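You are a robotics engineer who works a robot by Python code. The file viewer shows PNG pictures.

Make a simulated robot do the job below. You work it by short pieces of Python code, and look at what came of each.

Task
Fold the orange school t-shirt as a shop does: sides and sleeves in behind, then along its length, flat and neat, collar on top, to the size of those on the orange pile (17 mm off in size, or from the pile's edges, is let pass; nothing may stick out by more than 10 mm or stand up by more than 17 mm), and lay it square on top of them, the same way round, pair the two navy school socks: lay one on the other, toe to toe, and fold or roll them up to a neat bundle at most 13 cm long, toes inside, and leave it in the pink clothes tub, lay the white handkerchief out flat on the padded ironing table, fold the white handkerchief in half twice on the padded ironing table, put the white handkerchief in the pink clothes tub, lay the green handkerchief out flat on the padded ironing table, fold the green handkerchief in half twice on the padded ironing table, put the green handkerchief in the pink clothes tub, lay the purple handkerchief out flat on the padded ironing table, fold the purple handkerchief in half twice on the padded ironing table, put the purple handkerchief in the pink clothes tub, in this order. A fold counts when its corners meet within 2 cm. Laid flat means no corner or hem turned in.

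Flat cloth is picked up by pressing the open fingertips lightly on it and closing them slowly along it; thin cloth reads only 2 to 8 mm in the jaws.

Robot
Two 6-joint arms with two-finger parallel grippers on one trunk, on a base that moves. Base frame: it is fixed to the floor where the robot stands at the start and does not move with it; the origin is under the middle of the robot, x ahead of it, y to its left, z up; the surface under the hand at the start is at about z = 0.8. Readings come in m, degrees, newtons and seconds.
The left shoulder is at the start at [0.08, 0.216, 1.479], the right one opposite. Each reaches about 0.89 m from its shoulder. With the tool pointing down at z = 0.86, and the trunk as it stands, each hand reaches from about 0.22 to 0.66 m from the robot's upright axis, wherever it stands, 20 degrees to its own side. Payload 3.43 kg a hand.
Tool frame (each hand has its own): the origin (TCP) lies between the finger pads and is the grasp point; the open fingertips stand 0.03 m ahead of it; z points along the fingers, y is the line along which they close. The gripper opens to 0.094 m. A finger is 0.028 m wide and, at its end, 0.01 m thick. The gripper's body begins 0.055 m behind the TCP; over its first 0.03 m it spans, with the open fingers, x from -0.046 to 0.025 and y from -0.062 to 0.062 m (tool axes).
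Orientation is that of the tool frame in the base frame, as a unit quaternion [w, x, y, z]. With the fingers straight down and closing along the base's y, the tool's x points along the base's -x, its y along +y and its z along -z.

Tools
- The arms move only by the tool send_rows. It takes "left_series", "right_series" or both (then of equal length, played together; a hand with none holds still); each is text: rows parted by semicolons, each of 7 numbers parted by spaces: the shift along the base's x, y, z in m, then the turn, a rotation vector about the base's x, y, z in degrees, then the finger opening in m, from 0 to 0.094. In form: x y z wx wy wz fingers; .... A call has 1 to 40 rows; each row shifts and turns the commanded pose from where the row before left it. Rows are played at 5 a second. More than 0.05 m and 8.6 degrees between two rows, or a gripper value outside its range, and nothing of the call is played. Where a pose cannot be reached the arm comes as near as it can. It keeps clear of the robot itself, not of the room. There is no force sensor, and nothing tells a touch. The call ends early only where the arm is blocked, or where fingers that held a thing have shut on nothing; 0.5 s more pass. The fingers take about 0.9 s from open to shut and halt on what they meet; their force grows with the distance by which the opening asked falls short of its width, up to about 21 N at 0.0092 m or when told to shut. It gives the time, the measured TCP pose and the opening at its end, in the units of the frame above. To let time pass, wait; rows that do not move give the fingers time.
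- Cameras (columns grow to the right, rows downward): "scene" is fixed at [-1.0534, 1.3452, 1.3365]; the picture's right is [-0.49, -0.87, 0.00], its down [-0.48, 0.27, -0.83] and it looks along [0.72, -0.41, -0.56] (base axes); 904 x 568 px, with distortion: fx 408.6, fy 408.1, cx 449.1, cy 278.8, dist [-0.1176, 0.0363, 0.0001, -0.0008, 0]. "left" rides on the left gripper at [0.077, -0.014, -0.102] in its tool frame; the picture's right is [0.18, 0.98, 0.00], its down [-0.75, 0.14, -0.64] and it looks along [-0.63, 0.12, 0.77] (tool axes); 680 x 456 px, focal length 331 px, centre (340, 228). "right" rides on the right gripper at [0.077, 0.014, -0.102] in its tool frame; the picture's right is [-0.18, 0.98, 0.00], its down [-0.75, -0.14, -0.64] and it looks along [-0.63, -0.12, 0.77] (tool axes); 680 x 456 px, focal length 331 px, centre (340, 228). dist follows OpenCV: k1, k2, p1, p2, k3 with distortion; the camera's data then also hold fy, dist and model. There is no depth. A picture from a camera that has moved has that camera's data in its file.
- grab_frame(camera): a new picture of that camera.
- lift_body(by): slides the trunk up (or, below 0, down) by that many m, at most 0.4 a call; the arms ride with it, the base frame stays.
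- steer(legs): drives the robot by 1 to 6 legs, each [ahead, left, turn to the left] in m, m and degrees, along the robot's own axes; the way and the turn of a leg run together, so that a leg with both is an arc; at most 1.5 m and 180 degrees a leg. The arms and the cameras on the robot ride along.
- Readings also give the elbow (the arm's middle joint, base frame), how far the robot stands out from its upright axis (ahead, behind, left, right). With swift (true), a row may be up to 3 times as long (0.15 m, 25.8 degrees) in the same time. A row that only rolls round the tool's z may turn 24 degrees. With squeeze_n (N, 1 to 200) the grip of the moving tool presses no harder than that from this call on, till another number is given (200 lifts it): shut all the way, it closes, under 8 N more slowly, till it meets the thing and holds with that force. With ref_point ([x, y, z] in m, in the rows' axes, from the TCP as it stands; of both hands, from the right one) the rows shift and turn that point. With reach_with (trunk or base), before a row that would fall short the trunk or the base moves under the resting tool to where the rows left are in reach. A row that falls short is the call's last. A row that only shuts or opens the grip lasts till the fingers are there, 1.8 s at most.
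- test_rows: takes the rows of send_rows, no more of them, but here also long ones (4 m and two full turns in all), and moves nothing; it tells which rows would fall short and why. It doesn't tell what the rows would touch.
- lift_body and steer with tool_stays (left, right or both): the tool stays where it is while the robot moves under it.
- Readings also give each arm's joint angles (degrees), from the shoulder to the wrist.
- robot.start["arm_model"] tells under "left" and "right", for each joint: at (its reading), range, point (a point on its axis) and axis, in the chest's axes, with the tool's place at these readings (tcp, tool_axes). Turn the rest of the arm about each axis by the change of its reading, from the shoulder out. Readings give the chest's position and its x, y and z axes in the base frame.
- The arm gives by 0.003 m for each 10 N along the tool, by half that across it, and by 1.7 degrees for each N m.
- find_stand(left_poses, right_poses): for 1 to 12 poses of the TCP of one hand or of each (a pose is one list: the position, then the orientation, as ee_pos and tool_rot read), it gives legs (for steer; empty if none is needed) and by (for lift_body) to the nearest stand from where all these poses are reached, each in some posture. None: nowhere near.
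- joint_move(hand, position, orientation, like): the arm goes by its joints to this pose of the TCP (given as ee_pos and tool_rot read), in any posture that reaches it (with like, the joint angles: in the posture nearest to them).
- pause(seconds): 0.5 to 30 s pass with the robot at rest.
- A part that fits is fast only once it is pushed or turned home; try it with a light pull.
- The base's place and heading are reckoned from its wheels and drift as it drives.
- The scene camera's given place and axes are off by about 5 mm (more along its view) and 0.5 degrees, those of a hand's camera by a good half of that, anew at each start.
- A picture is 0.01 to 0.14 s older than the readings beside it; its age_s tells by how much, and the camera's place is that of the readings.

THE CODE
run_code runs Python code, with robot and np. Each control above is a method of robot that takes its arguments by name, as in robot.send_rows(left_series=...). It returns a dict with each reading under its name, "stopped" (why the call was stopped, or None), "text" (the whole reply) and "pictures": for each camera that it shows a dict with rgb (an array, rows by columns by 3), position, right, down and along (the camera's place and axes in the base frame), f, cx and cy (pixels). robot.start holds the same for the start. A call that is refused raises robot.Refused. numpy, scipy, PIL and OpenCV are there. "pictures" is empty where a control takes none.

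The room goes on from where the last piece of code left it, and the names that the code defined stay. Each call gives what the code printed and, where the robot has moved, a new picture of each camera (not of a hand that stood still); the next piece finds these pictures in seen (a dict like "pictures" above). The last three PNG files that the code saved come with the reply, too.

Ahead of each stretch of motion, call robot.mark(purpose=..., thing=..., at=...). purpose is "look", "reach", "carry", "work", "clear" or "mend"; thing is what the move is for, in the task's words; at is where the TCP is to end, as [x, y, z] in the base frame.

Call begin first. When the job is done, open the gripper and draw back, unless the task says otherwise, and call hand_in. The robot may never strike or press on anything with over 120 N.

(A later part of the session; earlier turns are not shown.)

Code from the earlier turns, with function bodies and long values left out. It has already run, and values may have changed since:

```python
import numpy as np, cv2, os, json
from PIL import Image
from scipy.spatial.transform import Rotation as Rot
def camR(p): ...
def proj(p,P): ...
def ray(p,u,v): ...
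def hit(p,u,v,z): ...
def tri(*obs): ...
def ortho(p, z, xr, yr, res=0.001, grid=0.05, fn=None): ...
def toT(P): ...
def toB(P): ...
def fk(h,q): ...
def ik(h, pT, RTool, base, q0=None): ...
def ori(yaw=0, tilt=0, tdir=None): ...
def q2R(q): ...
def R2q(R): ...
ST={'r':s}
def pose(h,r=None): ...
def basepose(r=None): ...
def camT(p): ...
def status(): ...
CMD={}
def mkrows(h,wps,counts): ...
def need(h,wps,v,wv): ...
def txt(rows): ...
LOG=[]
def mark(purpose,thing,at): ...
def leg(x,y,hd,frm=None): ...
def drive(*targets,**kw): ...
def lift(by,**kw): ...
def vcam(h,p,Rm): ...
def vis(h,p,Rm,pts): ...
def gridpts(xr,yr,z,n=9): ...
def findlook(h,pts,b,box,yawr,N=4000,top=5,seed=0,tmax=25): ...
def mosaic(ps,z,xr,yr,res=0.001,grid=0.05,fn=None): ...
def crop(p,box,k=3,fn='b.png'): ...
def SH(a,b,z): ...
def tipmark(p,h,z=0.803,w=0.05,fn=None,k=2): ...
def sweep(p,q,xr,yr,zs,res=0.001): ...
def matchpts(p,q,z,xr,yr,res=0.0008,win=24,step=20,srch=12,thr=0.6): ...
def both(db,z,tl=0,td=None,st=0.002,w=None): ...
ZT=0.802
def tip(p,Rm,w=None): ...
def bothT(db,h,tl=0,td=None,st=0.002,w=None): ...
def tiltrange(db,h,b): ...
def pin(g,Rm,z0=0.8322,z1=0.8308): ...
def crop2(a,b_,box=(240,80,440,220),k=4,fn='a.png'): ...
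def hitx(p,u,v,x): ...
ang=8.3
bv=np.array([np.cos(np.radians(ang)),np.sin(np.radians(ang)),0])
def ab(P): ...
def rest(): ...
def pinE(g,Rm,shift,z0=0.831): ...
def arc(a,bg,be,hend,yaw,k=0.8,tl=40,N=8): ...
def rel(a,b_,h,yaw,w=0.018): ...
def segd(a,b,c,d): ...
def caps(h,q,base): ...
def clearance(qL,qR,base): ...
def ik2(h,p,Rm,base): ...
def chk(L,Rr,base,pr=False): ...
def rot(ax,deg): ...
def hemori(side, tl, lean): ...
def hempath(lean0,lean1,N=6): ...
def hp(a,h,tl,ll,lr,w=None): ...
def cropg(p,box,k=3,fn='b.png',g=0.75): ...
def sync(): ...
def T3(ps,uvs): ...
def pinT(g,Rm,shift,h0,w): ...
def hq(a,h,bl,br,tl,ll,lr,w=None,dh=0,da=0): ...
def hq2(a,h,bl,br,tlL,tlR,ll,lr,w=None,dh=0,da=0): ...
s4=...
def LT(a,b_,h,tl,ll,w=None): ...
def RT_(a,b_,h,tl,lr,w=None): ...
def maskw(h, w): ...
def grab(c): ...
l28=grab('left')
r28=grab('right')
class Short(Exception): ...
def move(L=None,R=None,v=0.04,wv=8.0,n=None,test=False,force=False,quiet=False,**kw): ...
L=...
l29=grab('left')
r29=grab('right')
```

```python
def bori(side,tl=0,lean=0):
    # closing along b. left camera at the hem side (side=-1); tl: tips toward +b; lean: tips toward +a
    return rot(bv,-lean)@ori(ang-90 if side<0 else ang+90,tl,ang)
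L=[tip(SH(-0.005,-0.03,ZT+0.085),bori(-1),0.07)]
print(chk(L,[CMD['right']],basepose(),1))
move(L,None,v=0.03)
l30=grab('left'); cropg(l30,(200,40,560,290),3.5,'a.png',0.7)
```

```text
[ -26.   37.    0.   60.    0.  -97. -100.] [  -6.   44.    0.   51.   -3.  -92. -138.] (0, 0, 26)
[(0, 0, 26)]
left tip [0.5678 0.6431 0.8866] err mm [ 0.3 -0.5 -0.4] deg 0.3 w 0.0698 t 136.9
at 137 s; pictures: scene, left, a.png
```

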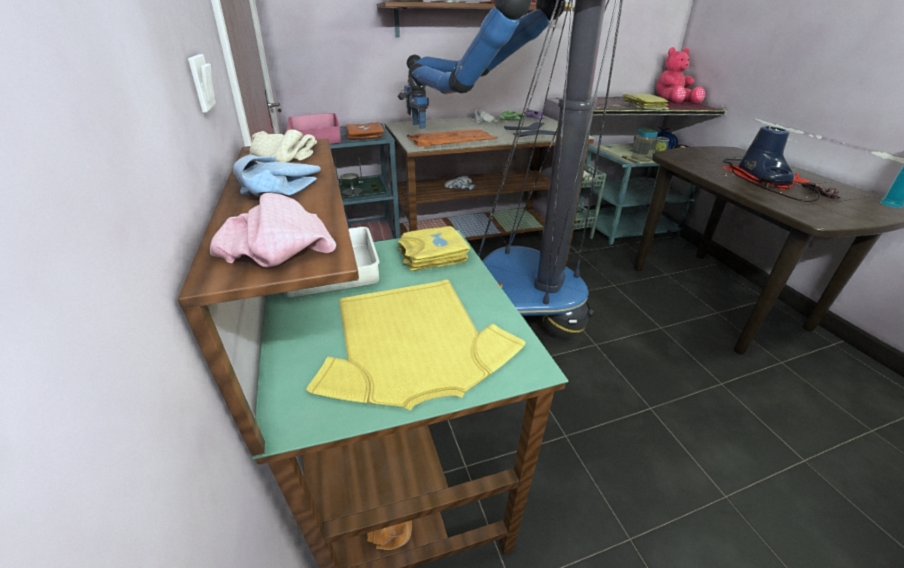

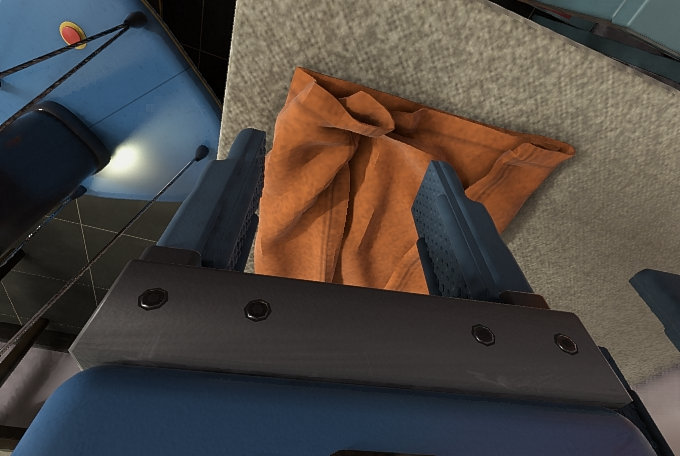

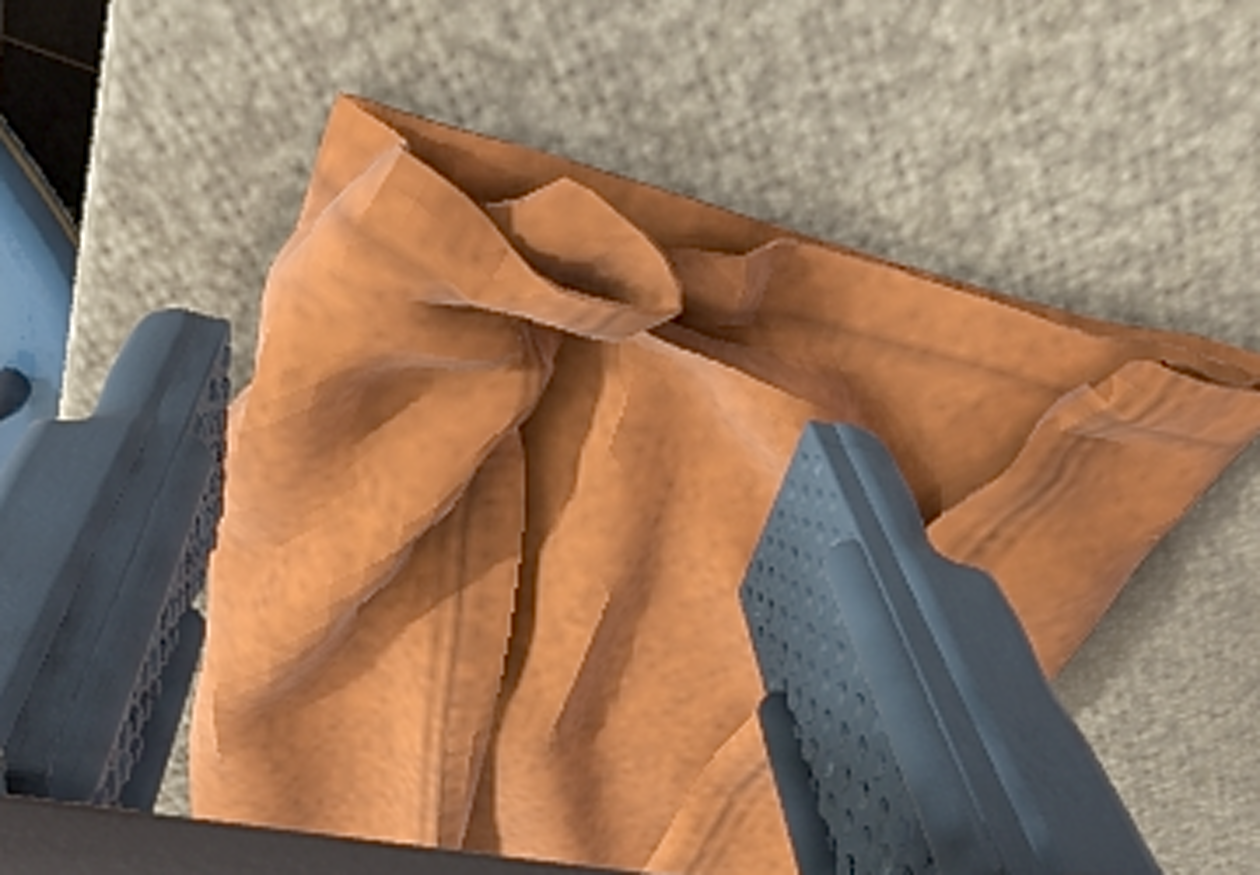

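```python
print(tri((l30,391,131),(l29,373,186))[1],ab(tri((l30,391,131),(l29,373,186))[0]))
print(ab(tri((l30,526,143),(l29,350,250))[0]),ab(tri((l30,298,67),(l29,415,102))[0]),ab(tri((l30,576,149),(l29,342,267))[0]))
print('armpits',ab(hit(l29,94,125,0.815)),ab(hit(l29,84,163,0.815)))
def LB(a,b_,h,tl=0,lean=0,w=None): return tip(SH(a,b_,ZT+h),bori(-1,tl,lean),w)
def RB(a,b_,h,tl=0,lean=0,w=None): return tip(SH(a,b_,ZT+h),bori(1,tl,lean),w)
L=[LB(0,-0.01,0.015),LB(0.01,-0.07,0.07,15),LB(0.13,-0.135,0.19,25),LB(0.06,-0.12,0.14,25),LB(0.0,-0.07,0.07,15),LB(0.0,-0.005,0.02,-10),LB(0.0,-0.1,0.1,25)]
Rr=[RB(0.02,0.15,0.1),RB(0.008,0.085,0.003),RB(0.13,0.165,0.19),RB(0.06,0.15,0.14),RB(0.005,0.105,0.07),RB(0.005,0.11,0.07,-10),RB(0.005,0.045,0.02,25)]
for bb in[basepose(),(0.15,0.33,45,1.3885),(0.16,0.36,45,1.3885),(0.16,0.33,45,1.43),(0.16,0.36,45,1.43)]: print(bb,chk(L,Rr,bb))
```

```text
[array([-1.6, -2.4]), array([-1.5,  1.5])] [-0.0061 -0.0006  0.8271]
[-0.0081  0.0932  0.8137] [-0.0234 -0.0611  0.7992] [-0.0074  0.1355  0.8043]
armpits [ 0.2034 -0.008   0.815 ] [0.223  0.0296 0.815 ]
(np.float64(0.1208074609131047), np.float64(0.25990461209399246), np.float64(44.2), np.float64(1.3885)) [(0, 3, 36), (0, 8, 49), (0, 0, 77), (0, 0, 124), (0, 0, 51), (21, 18, -6), (0, 0, -30)]
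(0.15, 0.33, 45, 1.3885) [(0, 0, 38), (0, 0, 37), (0, 17, 47), (0, 0, 86), (0, 0, 51), (0, 0, -17), (0, 0, -32)]
(0.16, 0.36, 45, 1.3885) [(0, 0, 38), (0, 0, 31), (0, 25, 39), (0, 0, 73), (0, 0, 51), (0, 0, -17), (0, 0, -33)]
(0.16, 0.33, 45, 1.43) [(0, 0, 38), (0, 0, 46), (0, 0, 53), (0, 0, 101), (0, 0, 51), (5, 0, -11), (0, 0, -30)]
(0.16, 0.36, 45, 1.43) [(0, 0, 38), (0, 0, 41), (0, 3, 37), (0, 0, 86), (0, 0, 51), (2, 0, -14), (0, 0, -31)]
at 137 s; pictures: none, as the robot has not moved
```

```python
drive((0.16,0.34,45)); lift(0.04)
L=[LB(-0.002,-0.01,0.06,0,0,0.04)]; Rr=[RB(0.02,0.15,0.10,0,0,0.037)]
print(chk(L,Rr,basepose()))
move(L,Rr,v=0.03)
l31=grab('left'); r31=grab('right')
print(ab(tri((l30,391,131),(l31,340,150))[0]))
Image.fromarray(np.hstack([tipmark(l31,'left',0.82,0.04)[:600,300:1100],tipmark(r31,'right',0.806,0.037)[:600,300:1100]])).save('a.png')
```

```text
left [0.6018 0.729  0.9172] z-axis [-0.004 -0.002 -1.   ] yaw -80.9 w 0.0698 q [-26.6, 37.4, 0.0, 59.1, 0.1, -96.8, -99.3]
right [0.7599 0.7095 0.942 ] z-axis [ 0.074  0.008 -0.997] yaw -171.2 w 0.0502 q [-5.8, 43.7, 0.0, 51.9, -3.0, -92.6, -138.1]
base [ 0.1592  0.3401 45.2     1.3886] t 138.6 stopped None
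left [0.6027 0.7297 0.9555] z-axis [-0.004 -0.002 -1.   ] yaw -80.8 w 0.0698 q [-26.7, 37.3, 0.0, 59.0, 0.1, -96.6, -99.3]
right [0.7609 0.7104 0.9804] z-axis [ 0.074  0.006 -0.997] yaw -171.2 w 0.0502 q [-5.8, 43.6, 0.0, 51.8, -3.0, -92.5, -138.1]
base [ 0.1607  0.3418 45.2     1.4288] t 139.8 stopped None
[(0, 0, 15)]
left tip [0.5867 0.643  0.8628] err mm [-1.1 -0.5  0.8] deg 0.2 w 0.0397 t 143.1
right tip [0.7486 0.6454 0.9031] err mm [-0.7  0.3  1.1] deg 0.3 w 0.0373 t 143.1
[-0.0371 -0.0177  0.9084]
at 143 s; pictures: scene, right, left, a.png
```

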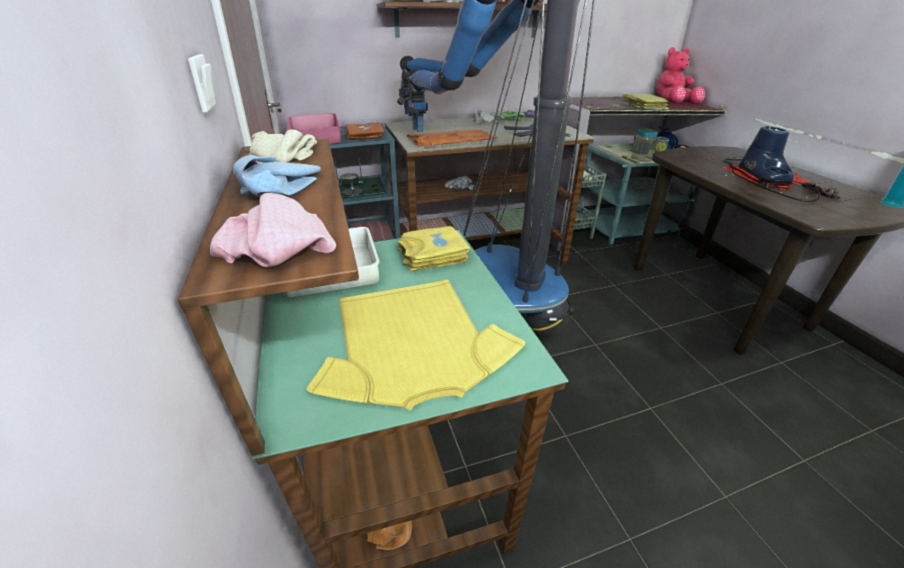

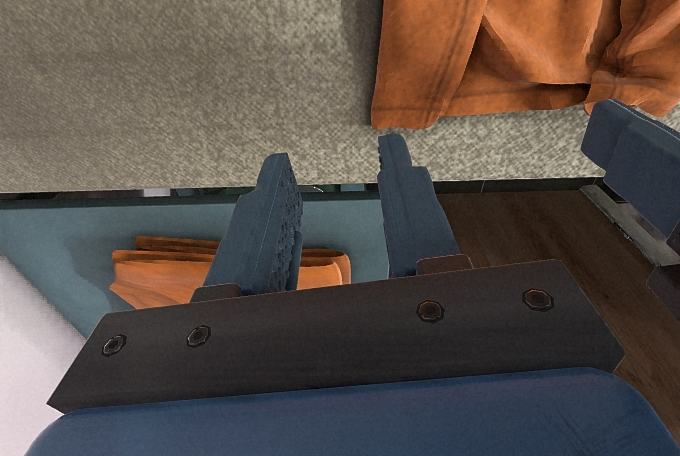

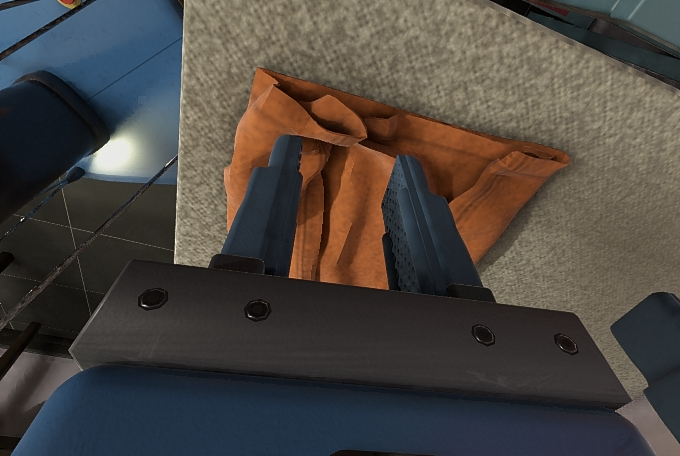

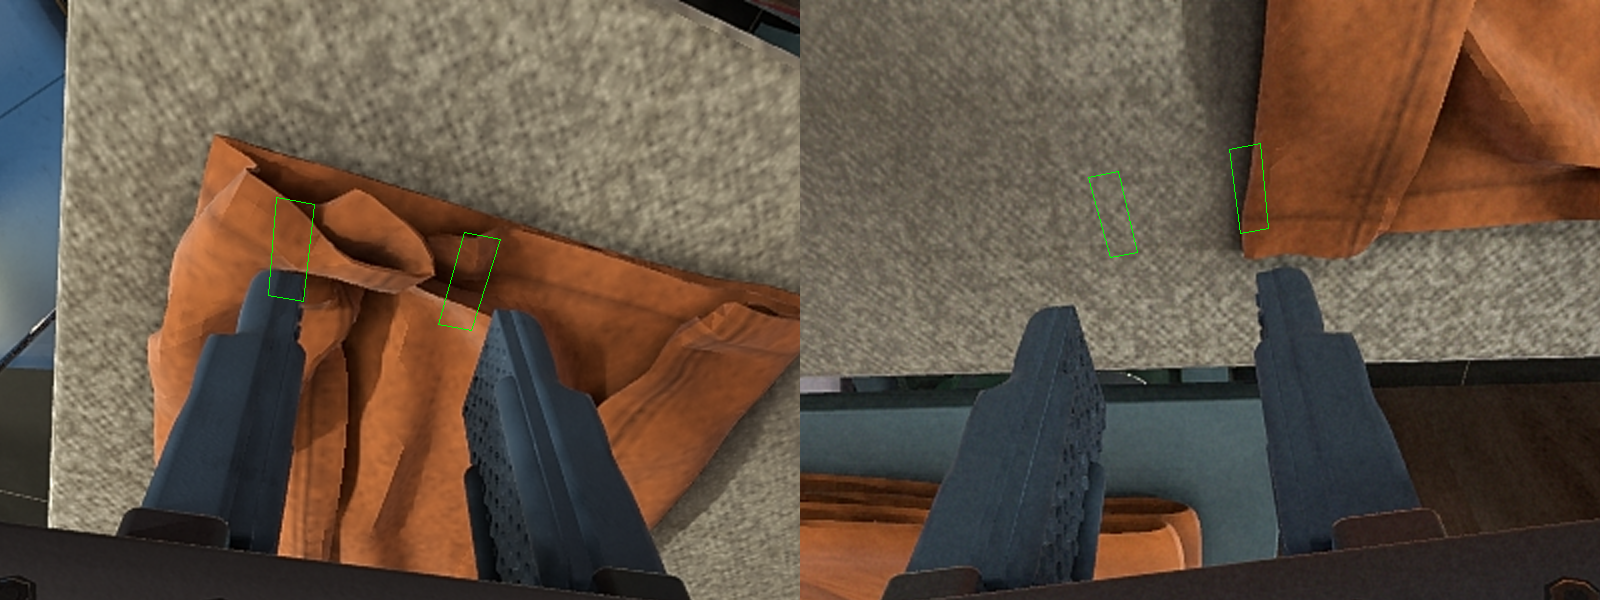

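```python
sync()
print(ab(tri((l31,364,136),(r31,619,95))[0]),'far seam',ab(tri((l31,514,151),(r31,438,120))[0]),ab(hit(r31,438,120,0.811)),ab(hit(r31,452,95,0.811)),ab(hit(r31,372,127,0.808)))
L=[LB(-0.004,-0.011,0.013),LB(-0.004,-0.018,0.013,w=0.0),LB(-0.004,-0.018,0.013,w=0.0),LB(0.0,-0.04,0.055,6),LB(0.005,-0.08,0.075,16)]
move(L,None,v=0.016,n=[1,5,1,1,1])
l32=grab('left')
Rr=[RB(0.008,0.087,0.04,0,0,0.037)]
print(chk(L[-1:],Rr,basepose()))
move(None,Rr,v=0.025)
r32=grab('right')
Image.fromarray(np.hstack([cv2.resize(l32['rgb'],None,fx=2,fy=2)[:600,300:1100],tipmark(r32,'right',0.808,0.037)[:600,300:1100]])).save('a.png')
```

```text
[-0.0028 -0.0063  0.8352] far seam [-0.0052  0.0886  0.8149] [-0.0038  0.0851  0.811 ] [0.0116 0.076  0.811 ] [-0.0016  0.1304  0.808 ]
left tip [0.519  0.6262 0.8779] err mm [-0.5 -0.2  0.9] deg 0.1 w 0.0032 t 147.0
[(0, 0, 52)]
right tip [0.6852 0.6475 0.8426] err mm [-0.   0.   0.6] deg 0.3 w 0.0373 t 148.2
at 148 s; pictures: scene, right, left, a.png
```

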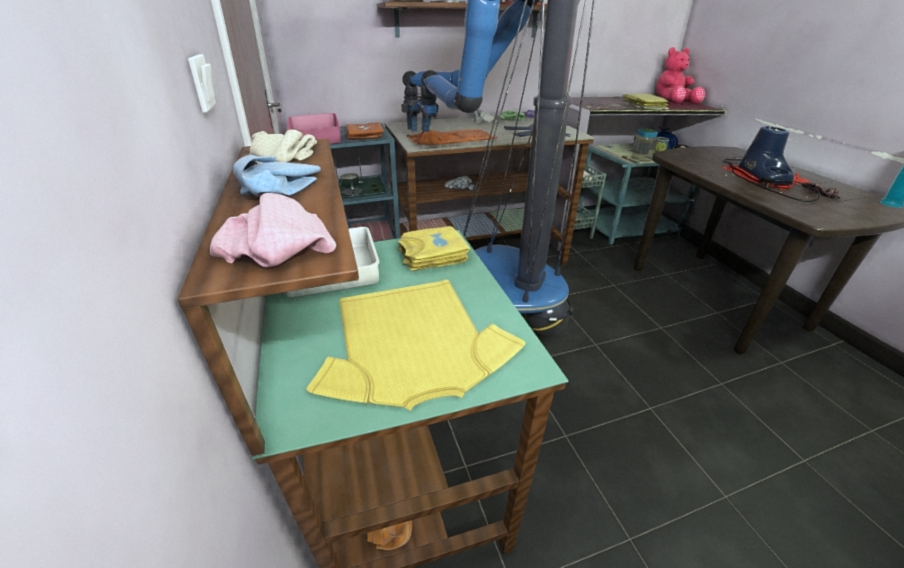

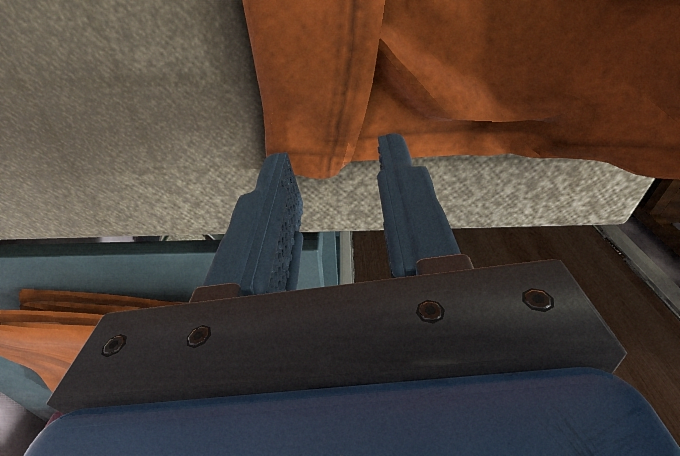

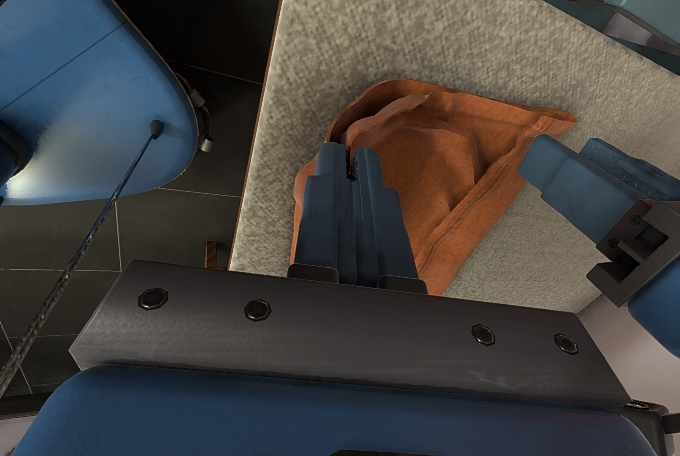

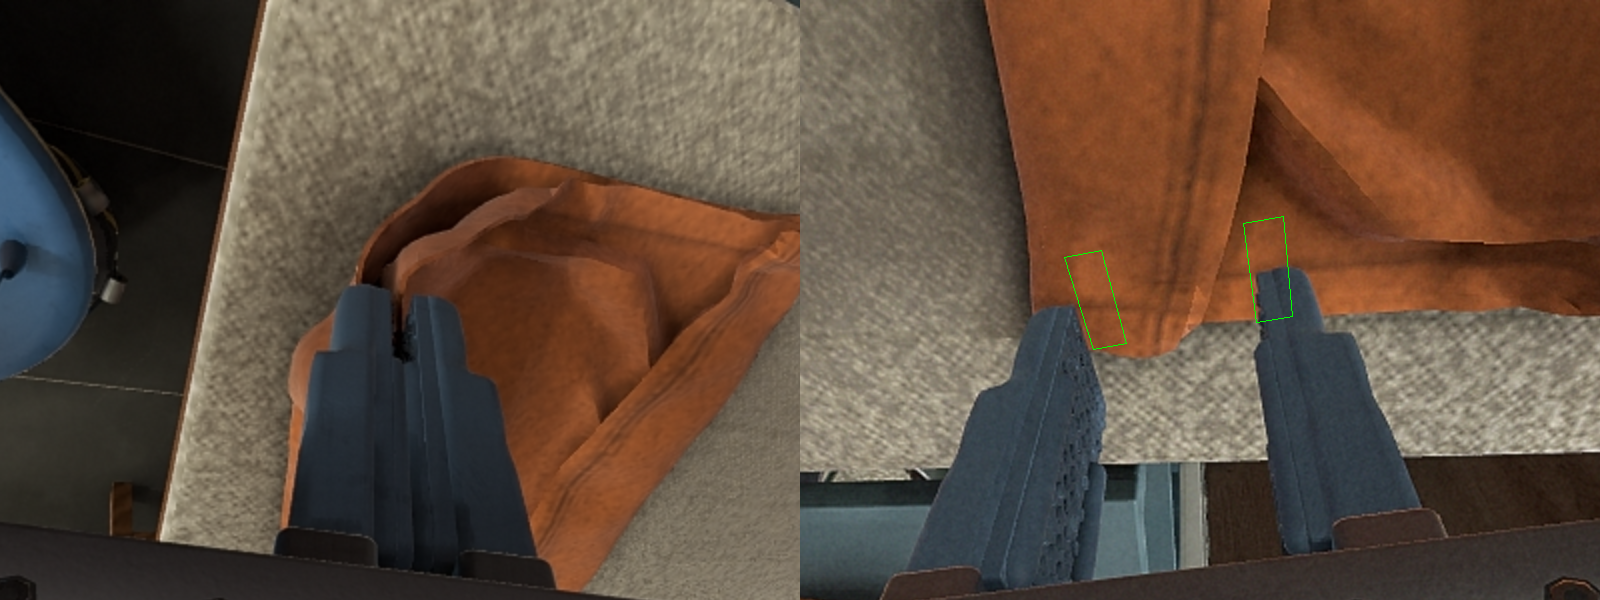

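```python
Rr=[RB(0.011,0.086,0.0052),RB(0.011,0.099,0.0052,w=0.0),RB(0.011,0.099,0.0052,w=0.0),RB(0.014,0.115,0.035)]
move(None,Rr,v=0.016,n=[1,6,1,1])
l33=grab('left'); r33=grab('right'); cropg(l33,(280,60,620,290),3,'a.png',0.7); cropg(r33,(220,40,520,260),3,'b.png',0.7)
```

```text
right tip [0.7141 0.6461 0.837 ] err mm [ 0.2  0.3 -0. ] deg 0.1 w 0.0030 t 151.3
at 151 s; pictures: scene, right, a.png, b.png
```

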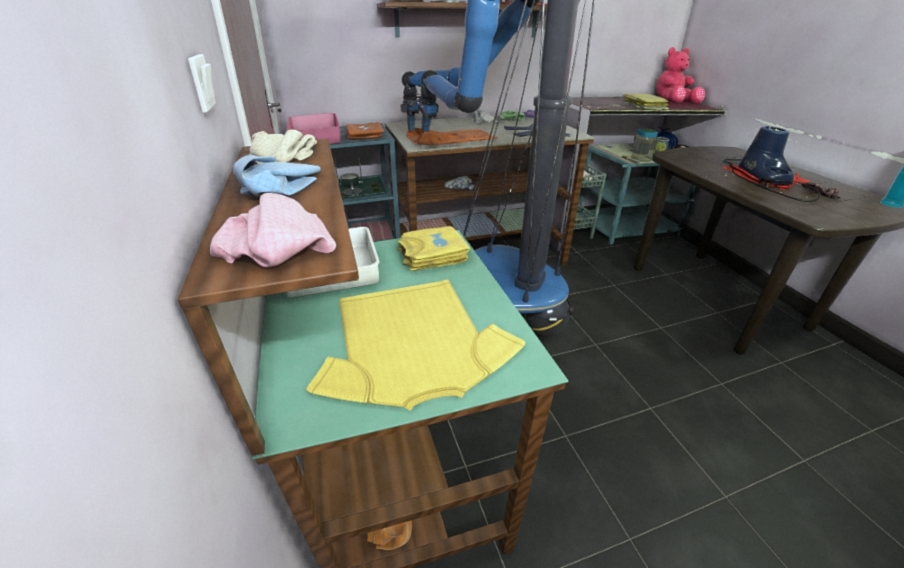

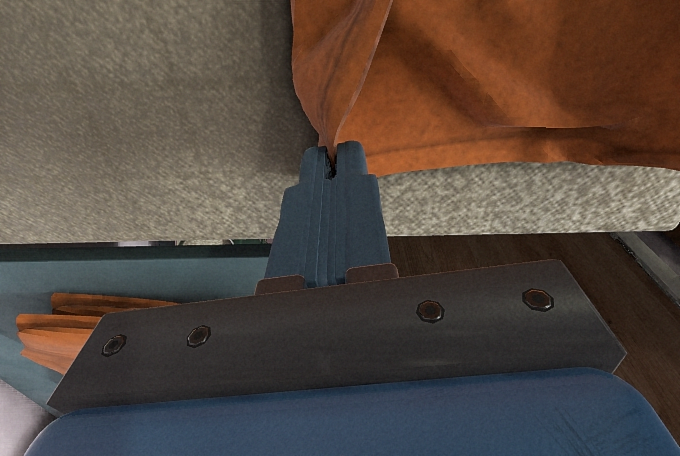

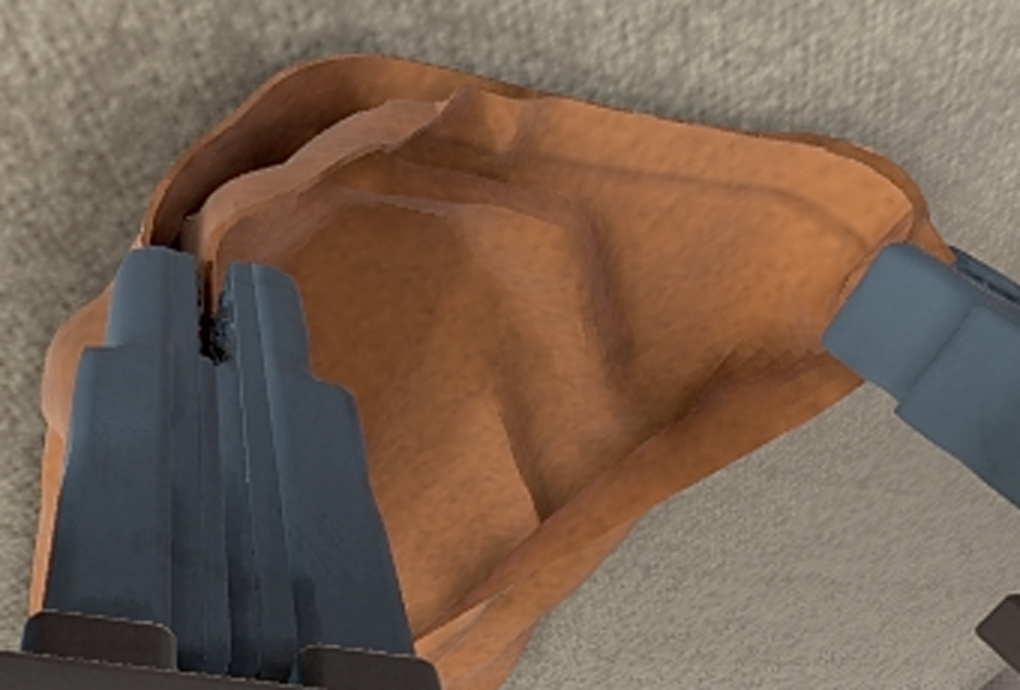

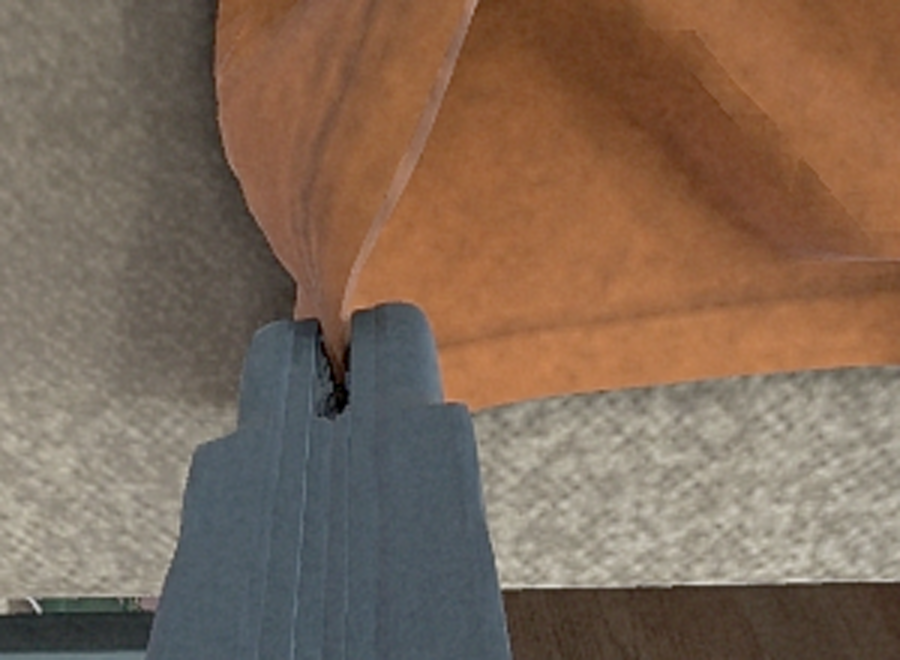

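```python
L=[LB(0.06,-0.112,0.125,22),LB(0.125,-0.14,0.178,27)]; Rr=[RB(0.065,0.135,0.12,-3),RB(0.13,0.146,0.178,-2)]
print(chk(L,Rr,basepose()))
move(L,Rr,v=0.02)
l34=grab('left'); r34=grab('right'); s4=grab('scene'); crop(s4,(395,75,515,155),9,'a.png')
```

```text
[(0, 0, 93), (0, 4, 55)]
11 rows [6, 5] right hand would fall short: row 11 (row 11: joint 5 at its end (1 is at the shoulder); short by 0.005 m and 0.0 degrees; the last pose is in reach with the trunk moved by 0.05 m; with reach_with the robot looks for a place from which the rows are in reach)
Traceback (most recent call last):
  File "code75", line 4, in <module>
    move(L,Rr,v=0.02)
    ~~~~^^^^^^^^^^^^^
  File "code69", line 15, in move
    if not ok and not force: raise Short()
                             ^^^^^^^^^^^^^
Short
at 151 s; pictures: scene
```

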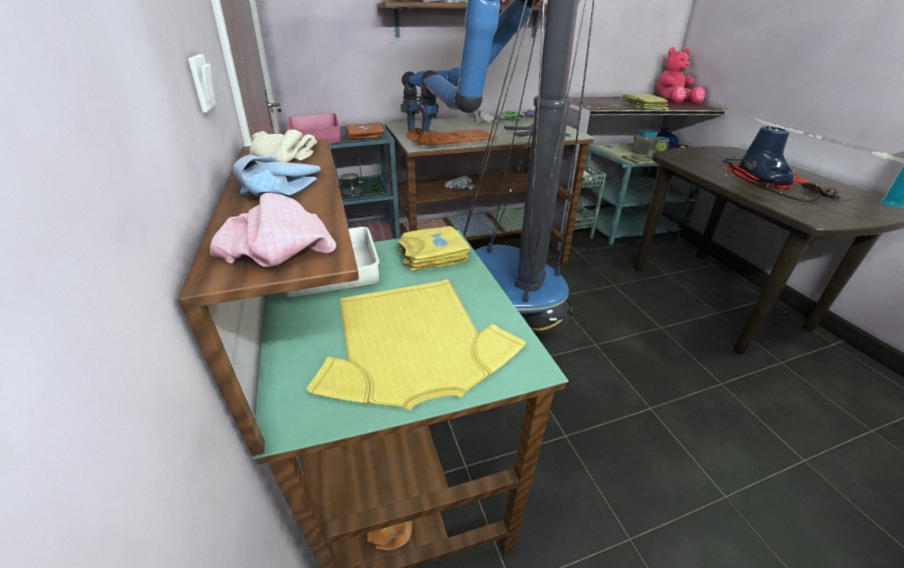

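```python
Rr=[RB(0.065,0.135,0.12,0),RB(0.13,0.146,0.178,4)]
move(L,Rr,v=0.02)
l34=grab('left'); r34=grab('right'); s4=grab('scene'); crop(s4,(395,75,515,155),9,'a.png')
```

```text
left tip [0.478  0.4989 0.9811] err mm [ 0.5 -0.4  1.1] deg 0.4 w 0.0034 t 154.0
right tip [0.7612 0.5346 0.98  ] err mm [-0.  -0.7 -0. ] deg 0.4 w 0.0032 t 154.0
at 154 s; pictures: scene, right, left, a.png
```

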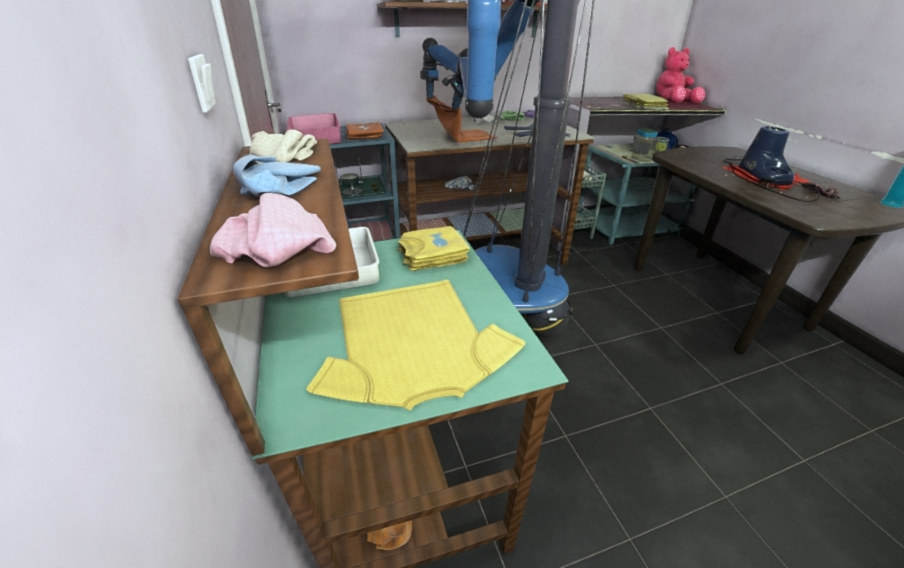

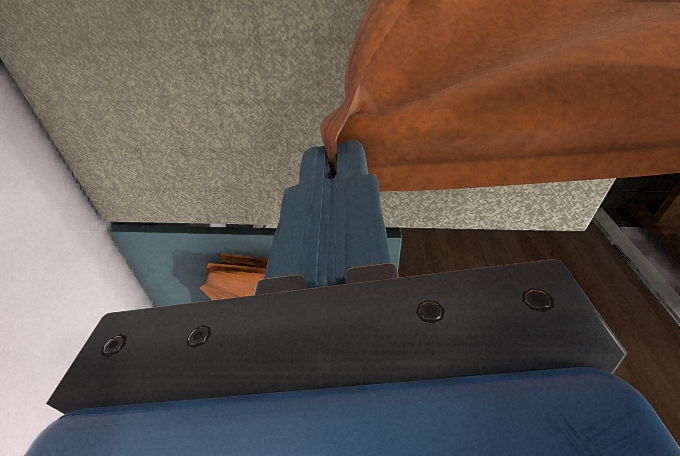

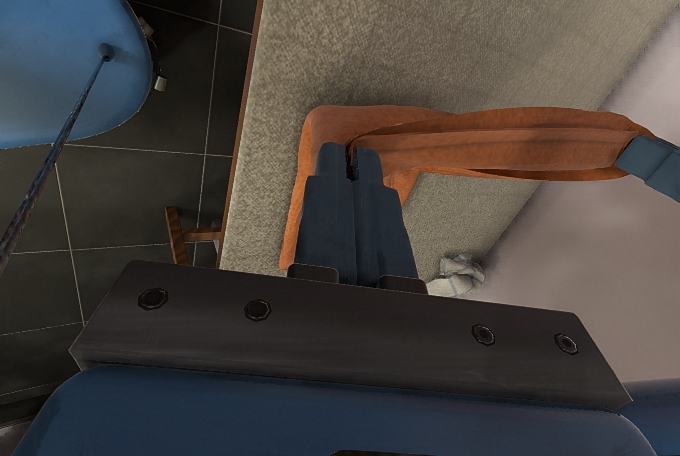

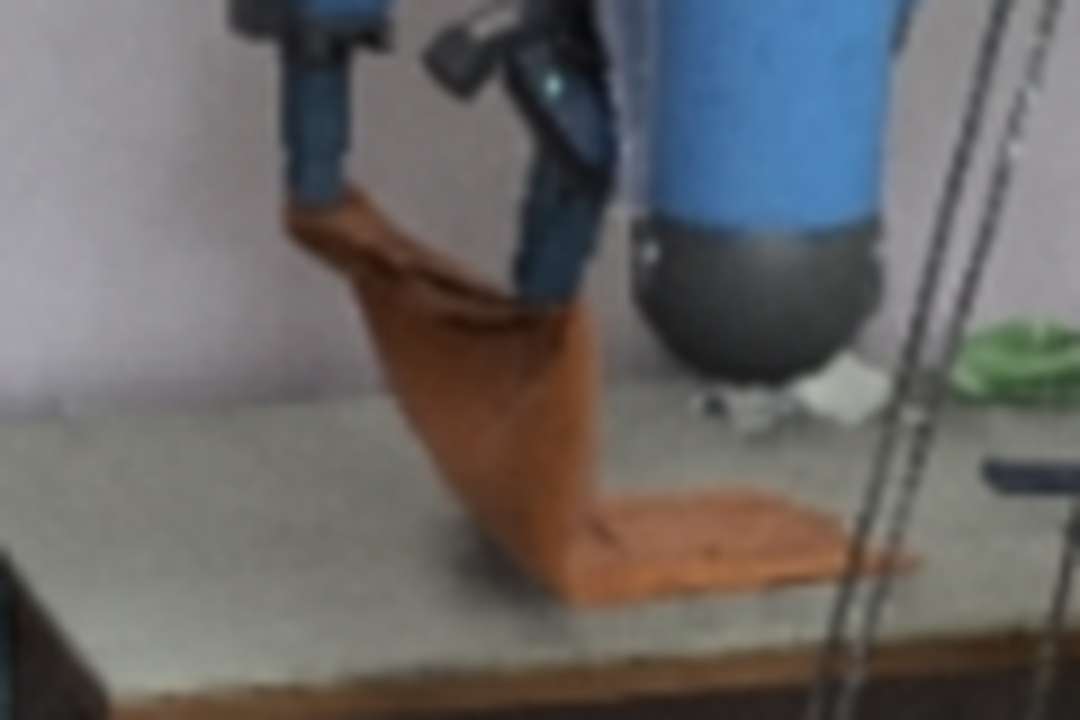

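```python
L=[LB(0.065,-0.115,0.13,22),LB(0.02,-0.09,0.085,16),LB(0.003,-0.078,0.058,10)]; Rr=[RB(0.072,0.128,0.13,2),RB(0.028,0.105,0.085,0),RB(0.012,0.095,0.056,0)]
print(chk(L,Rr,basepose()))
move(L,Rr,v=0.016)
l35=grab('left'); r35=grab('right'); cropg(l35,(260,40,640,290),3,'a.png',0.7)
```

```text
[(0, 0, 82), (0, 0, 72), (0, 0, 39)]
left tip [0.5209 0.6298 0.8619] err mm [-0.3  1.   1.9] deg 0.1 w 0.0032 t 157.9
right tip [0.6933 0.6448 0.8586] err mm [-0.7  0.   0.6] deg 0.6 w 0.0030 t 157.9
at 158 s; pictures: scene, right, left, a.png
```

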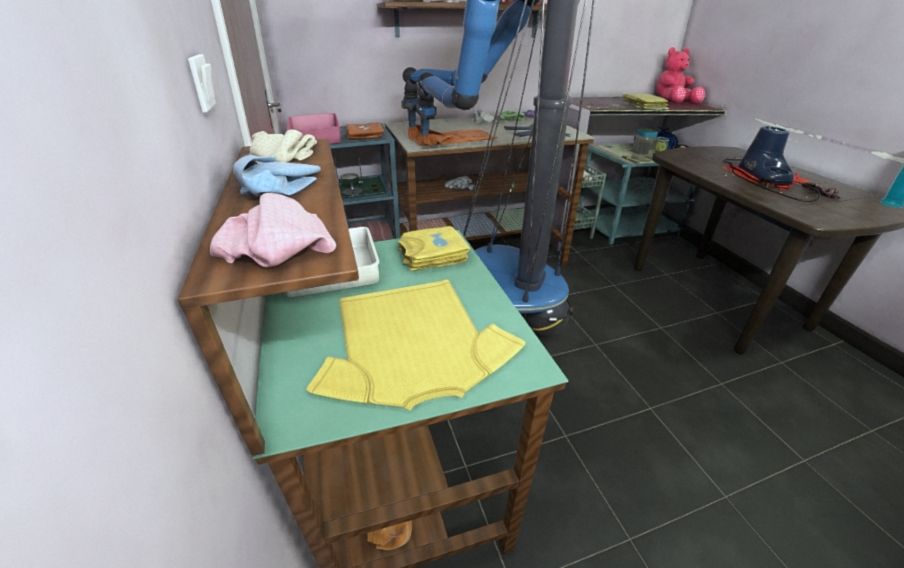

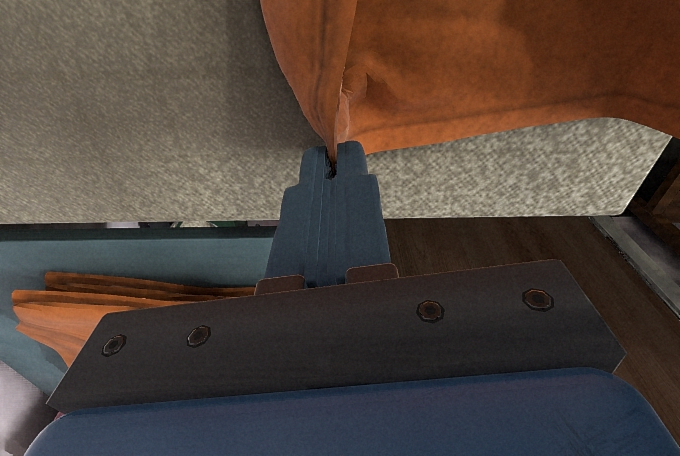

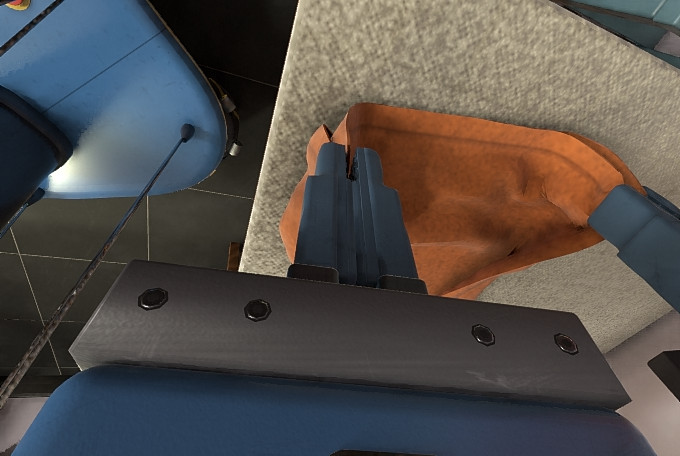

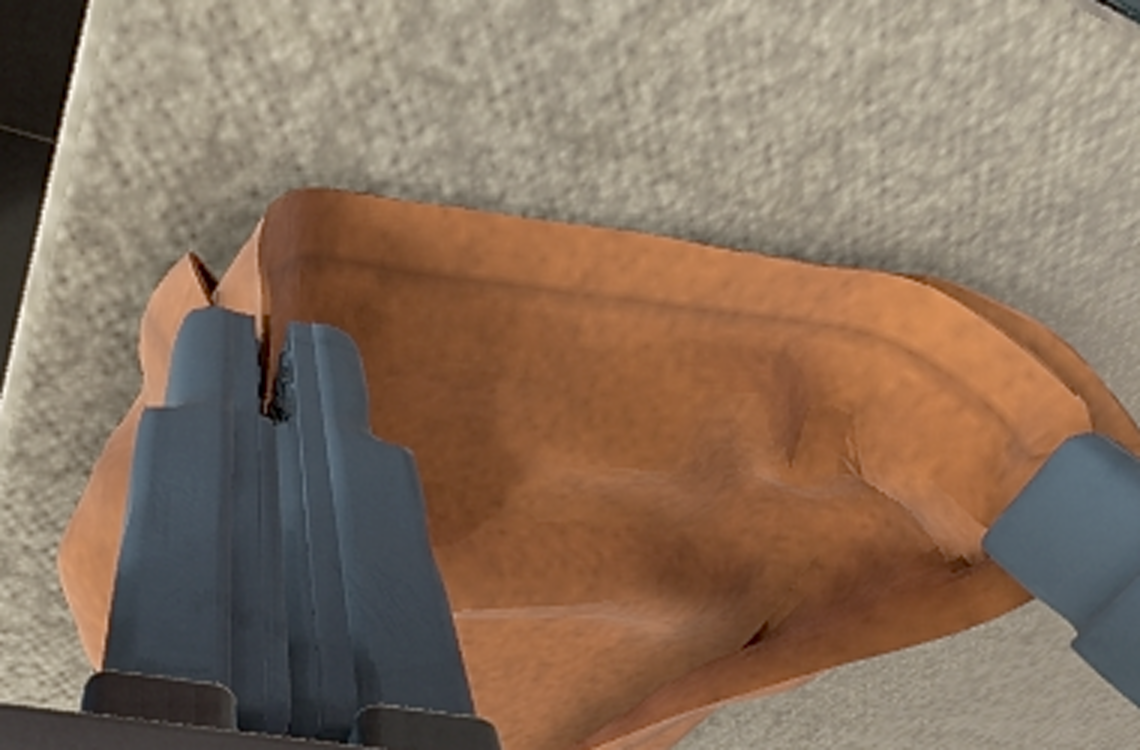

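```python
print(ab(hit(l35,450,115,0.806)),ab(hit(l35,370,104,0.808)),ab(hit(l35,560,131,0.808)))
L1=[LB(0.0,-0.085,0.056,28),LB(-0.002,-0.085,0.056,32)]; R1=[RB(0.006,0.06,0.045,10),RB(0.002,0.034,0.019,22)]
R2=[RB(0.002,0.034,0.019,22,w=0.016),RB(0.002,0.028,0.045,18,w=0.024),RB(0.02,0.10,0.10,0,w=0.04),RB(0.02,0.17,0.11,-5,w=0.04),RB(0.02,0.19,0.11,-8,w=0.04)]
L2=[L1[-1],L1[-1],LB(-0.003,-0.075,0.055,15),LB(-0.004,-0.05,0.045,-5),LB(-0.005,-0.024,0.019,-20)]
print(chk(L1,R1,basepose()),chk(L2,R2,basepose()))
```

```text
[-0.0113 -0.0015  0.806 ] [-0.0125 -0.0539  0.808 ] [-0.0105  0.081   0.808 ]
[(0, 0, 32), (0, 0, -6)] [(0, 0, -6), (0, 0, 0), (0, 0, 55), (0, 0, 81), (20, 0, 59)]
at 158 s; pictures: none, as the robot has not moved
```

```python
L1=[LB(0.0,-0.085,0.056,28),LB(-0.002,-0.085,0.056,34)]; R1=[RB(0.006,0.06,0.045,8),RB(0.002,0.034,0.018,15)]
R2=[RB(0.002,0.033,0.019,15,w=0.014),RB(0.002,0.028,0.045,12,w=0.02),RB(0.02,0.10,0.10,0,w=0.04),RB(0.02,0.16,0.11,-3,w=0.04),RB(0.02,0.17,0.11,-3,w=0.04)]
L2=[L1[-1],L1[-1],LB(-0.003,-0.075,0.055,15),LB(-0.004,-0.05,0.045,-2,-3),LB(-0.005,-0.024,0.018,-10,-6)]
print(chk(L1+L2,R1+R2,basepose()))
move(L1+L2,R1+R2,v=0.02,n=[1,1,3,1,1,1,1])
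l36=grab('left'); r36=grab('right'); cropg(l36,(200,20,640,290),2.6,'a.png',0.7)
```

```text
[(0, 0, 34), (0, 0, 19), (0, 0, 19), (0, 0, 9), (0, 0, 55), (0, 0, 69), (0, 0, 41)]
left tip [0.5742 0.6446 0.8204] err mm [0.7 0.1 0.4] deg 0.2 w 0.0032 t 164.8
right tip [0.7697 0.6468 0.9111] err mm [ 0.5 -1.  -0.9] deg 0.2 w 0.0402 t 164.8
at 165 s; pictures: scene, right, left, a.png
```

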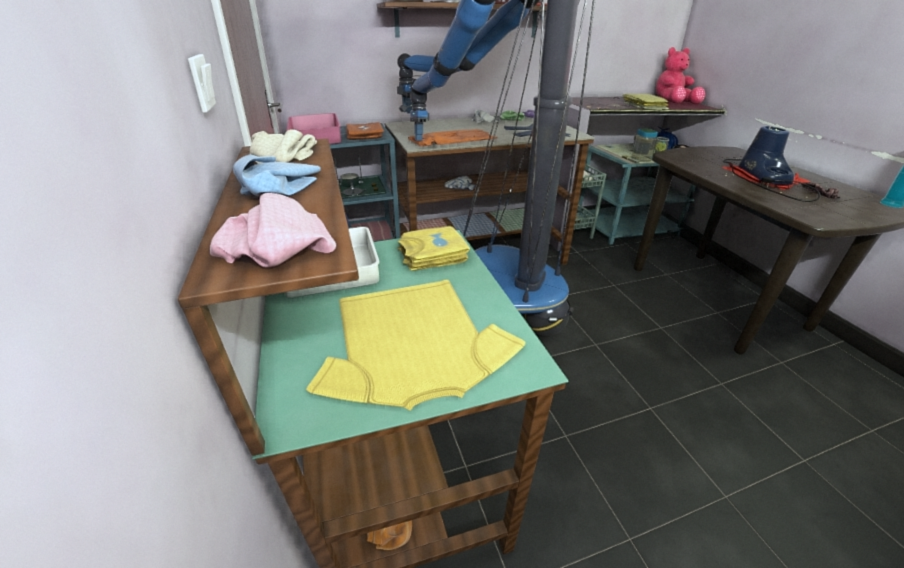

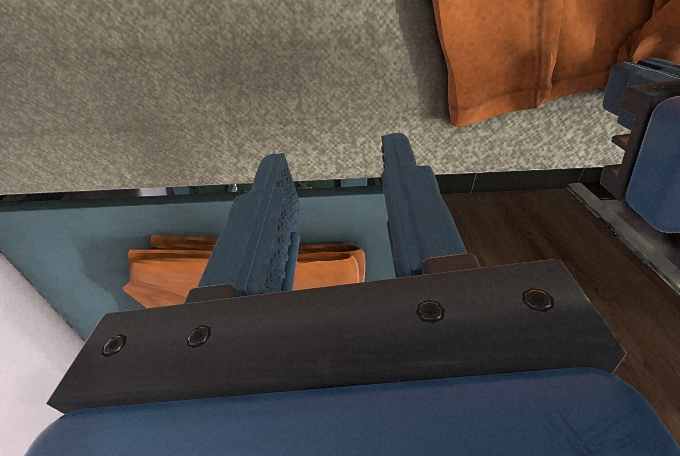

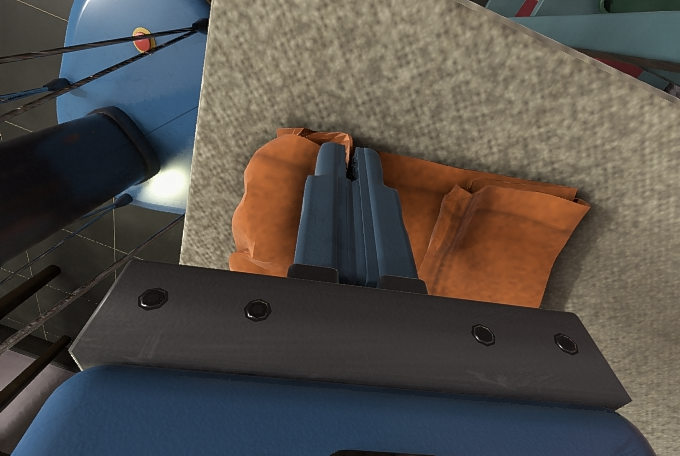

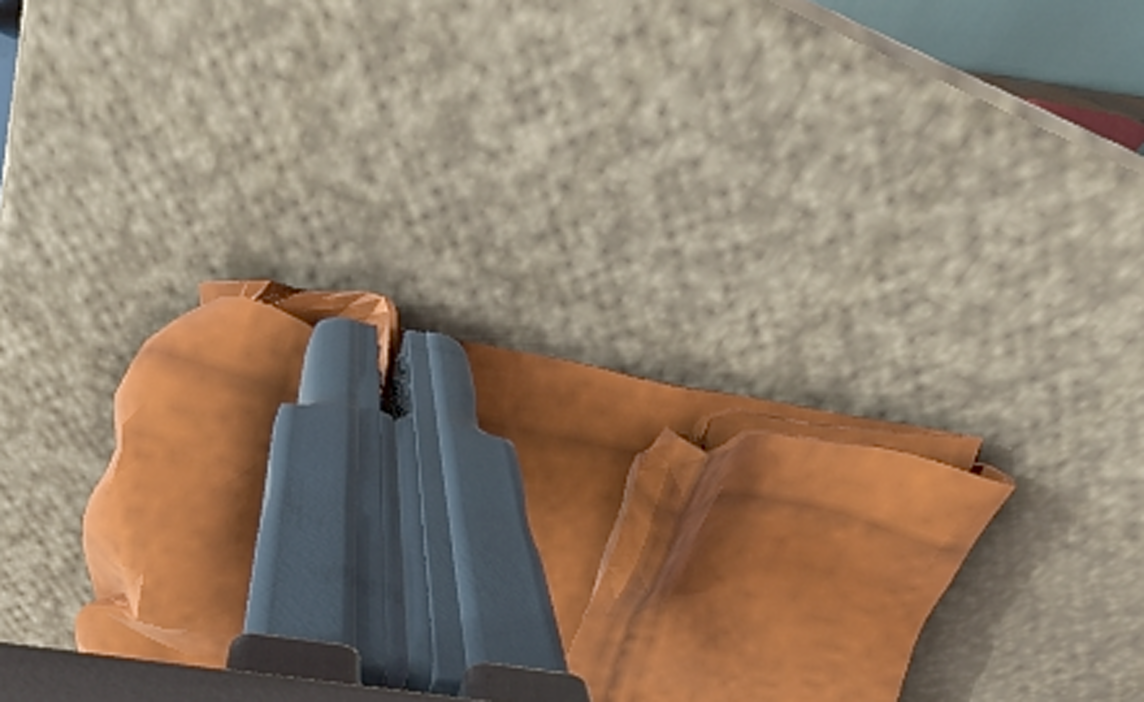

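```python
L=[LB(-0.008,-0.016,0.018,-10,-6),LB(-0.008,-0.016,0.019,-10,-6,w=0.014),LB(-0.006,-0.012,0.045,-8,-6,w=0.02),LB(0.0,-0.04,0.10,0,0,w=0.07)]
move(L,None,v=0.02,n=[1,3,1,1])
l37=grab('left'); cropg(l37,(200,20,600,290),3,'a.png',0.7)
mosaic([l37],0.81,(0.47,0.78),(0.4,0.7),0.0004,0.02,'b.png');
```

```text
left tip [0.5573 0.6377 0.9033] err mm [-1.2  0.4  1.3] deg 0.4 w 0.0696 t 167.2
at 167 s; pictures: scene, left, a.png, b.png
```

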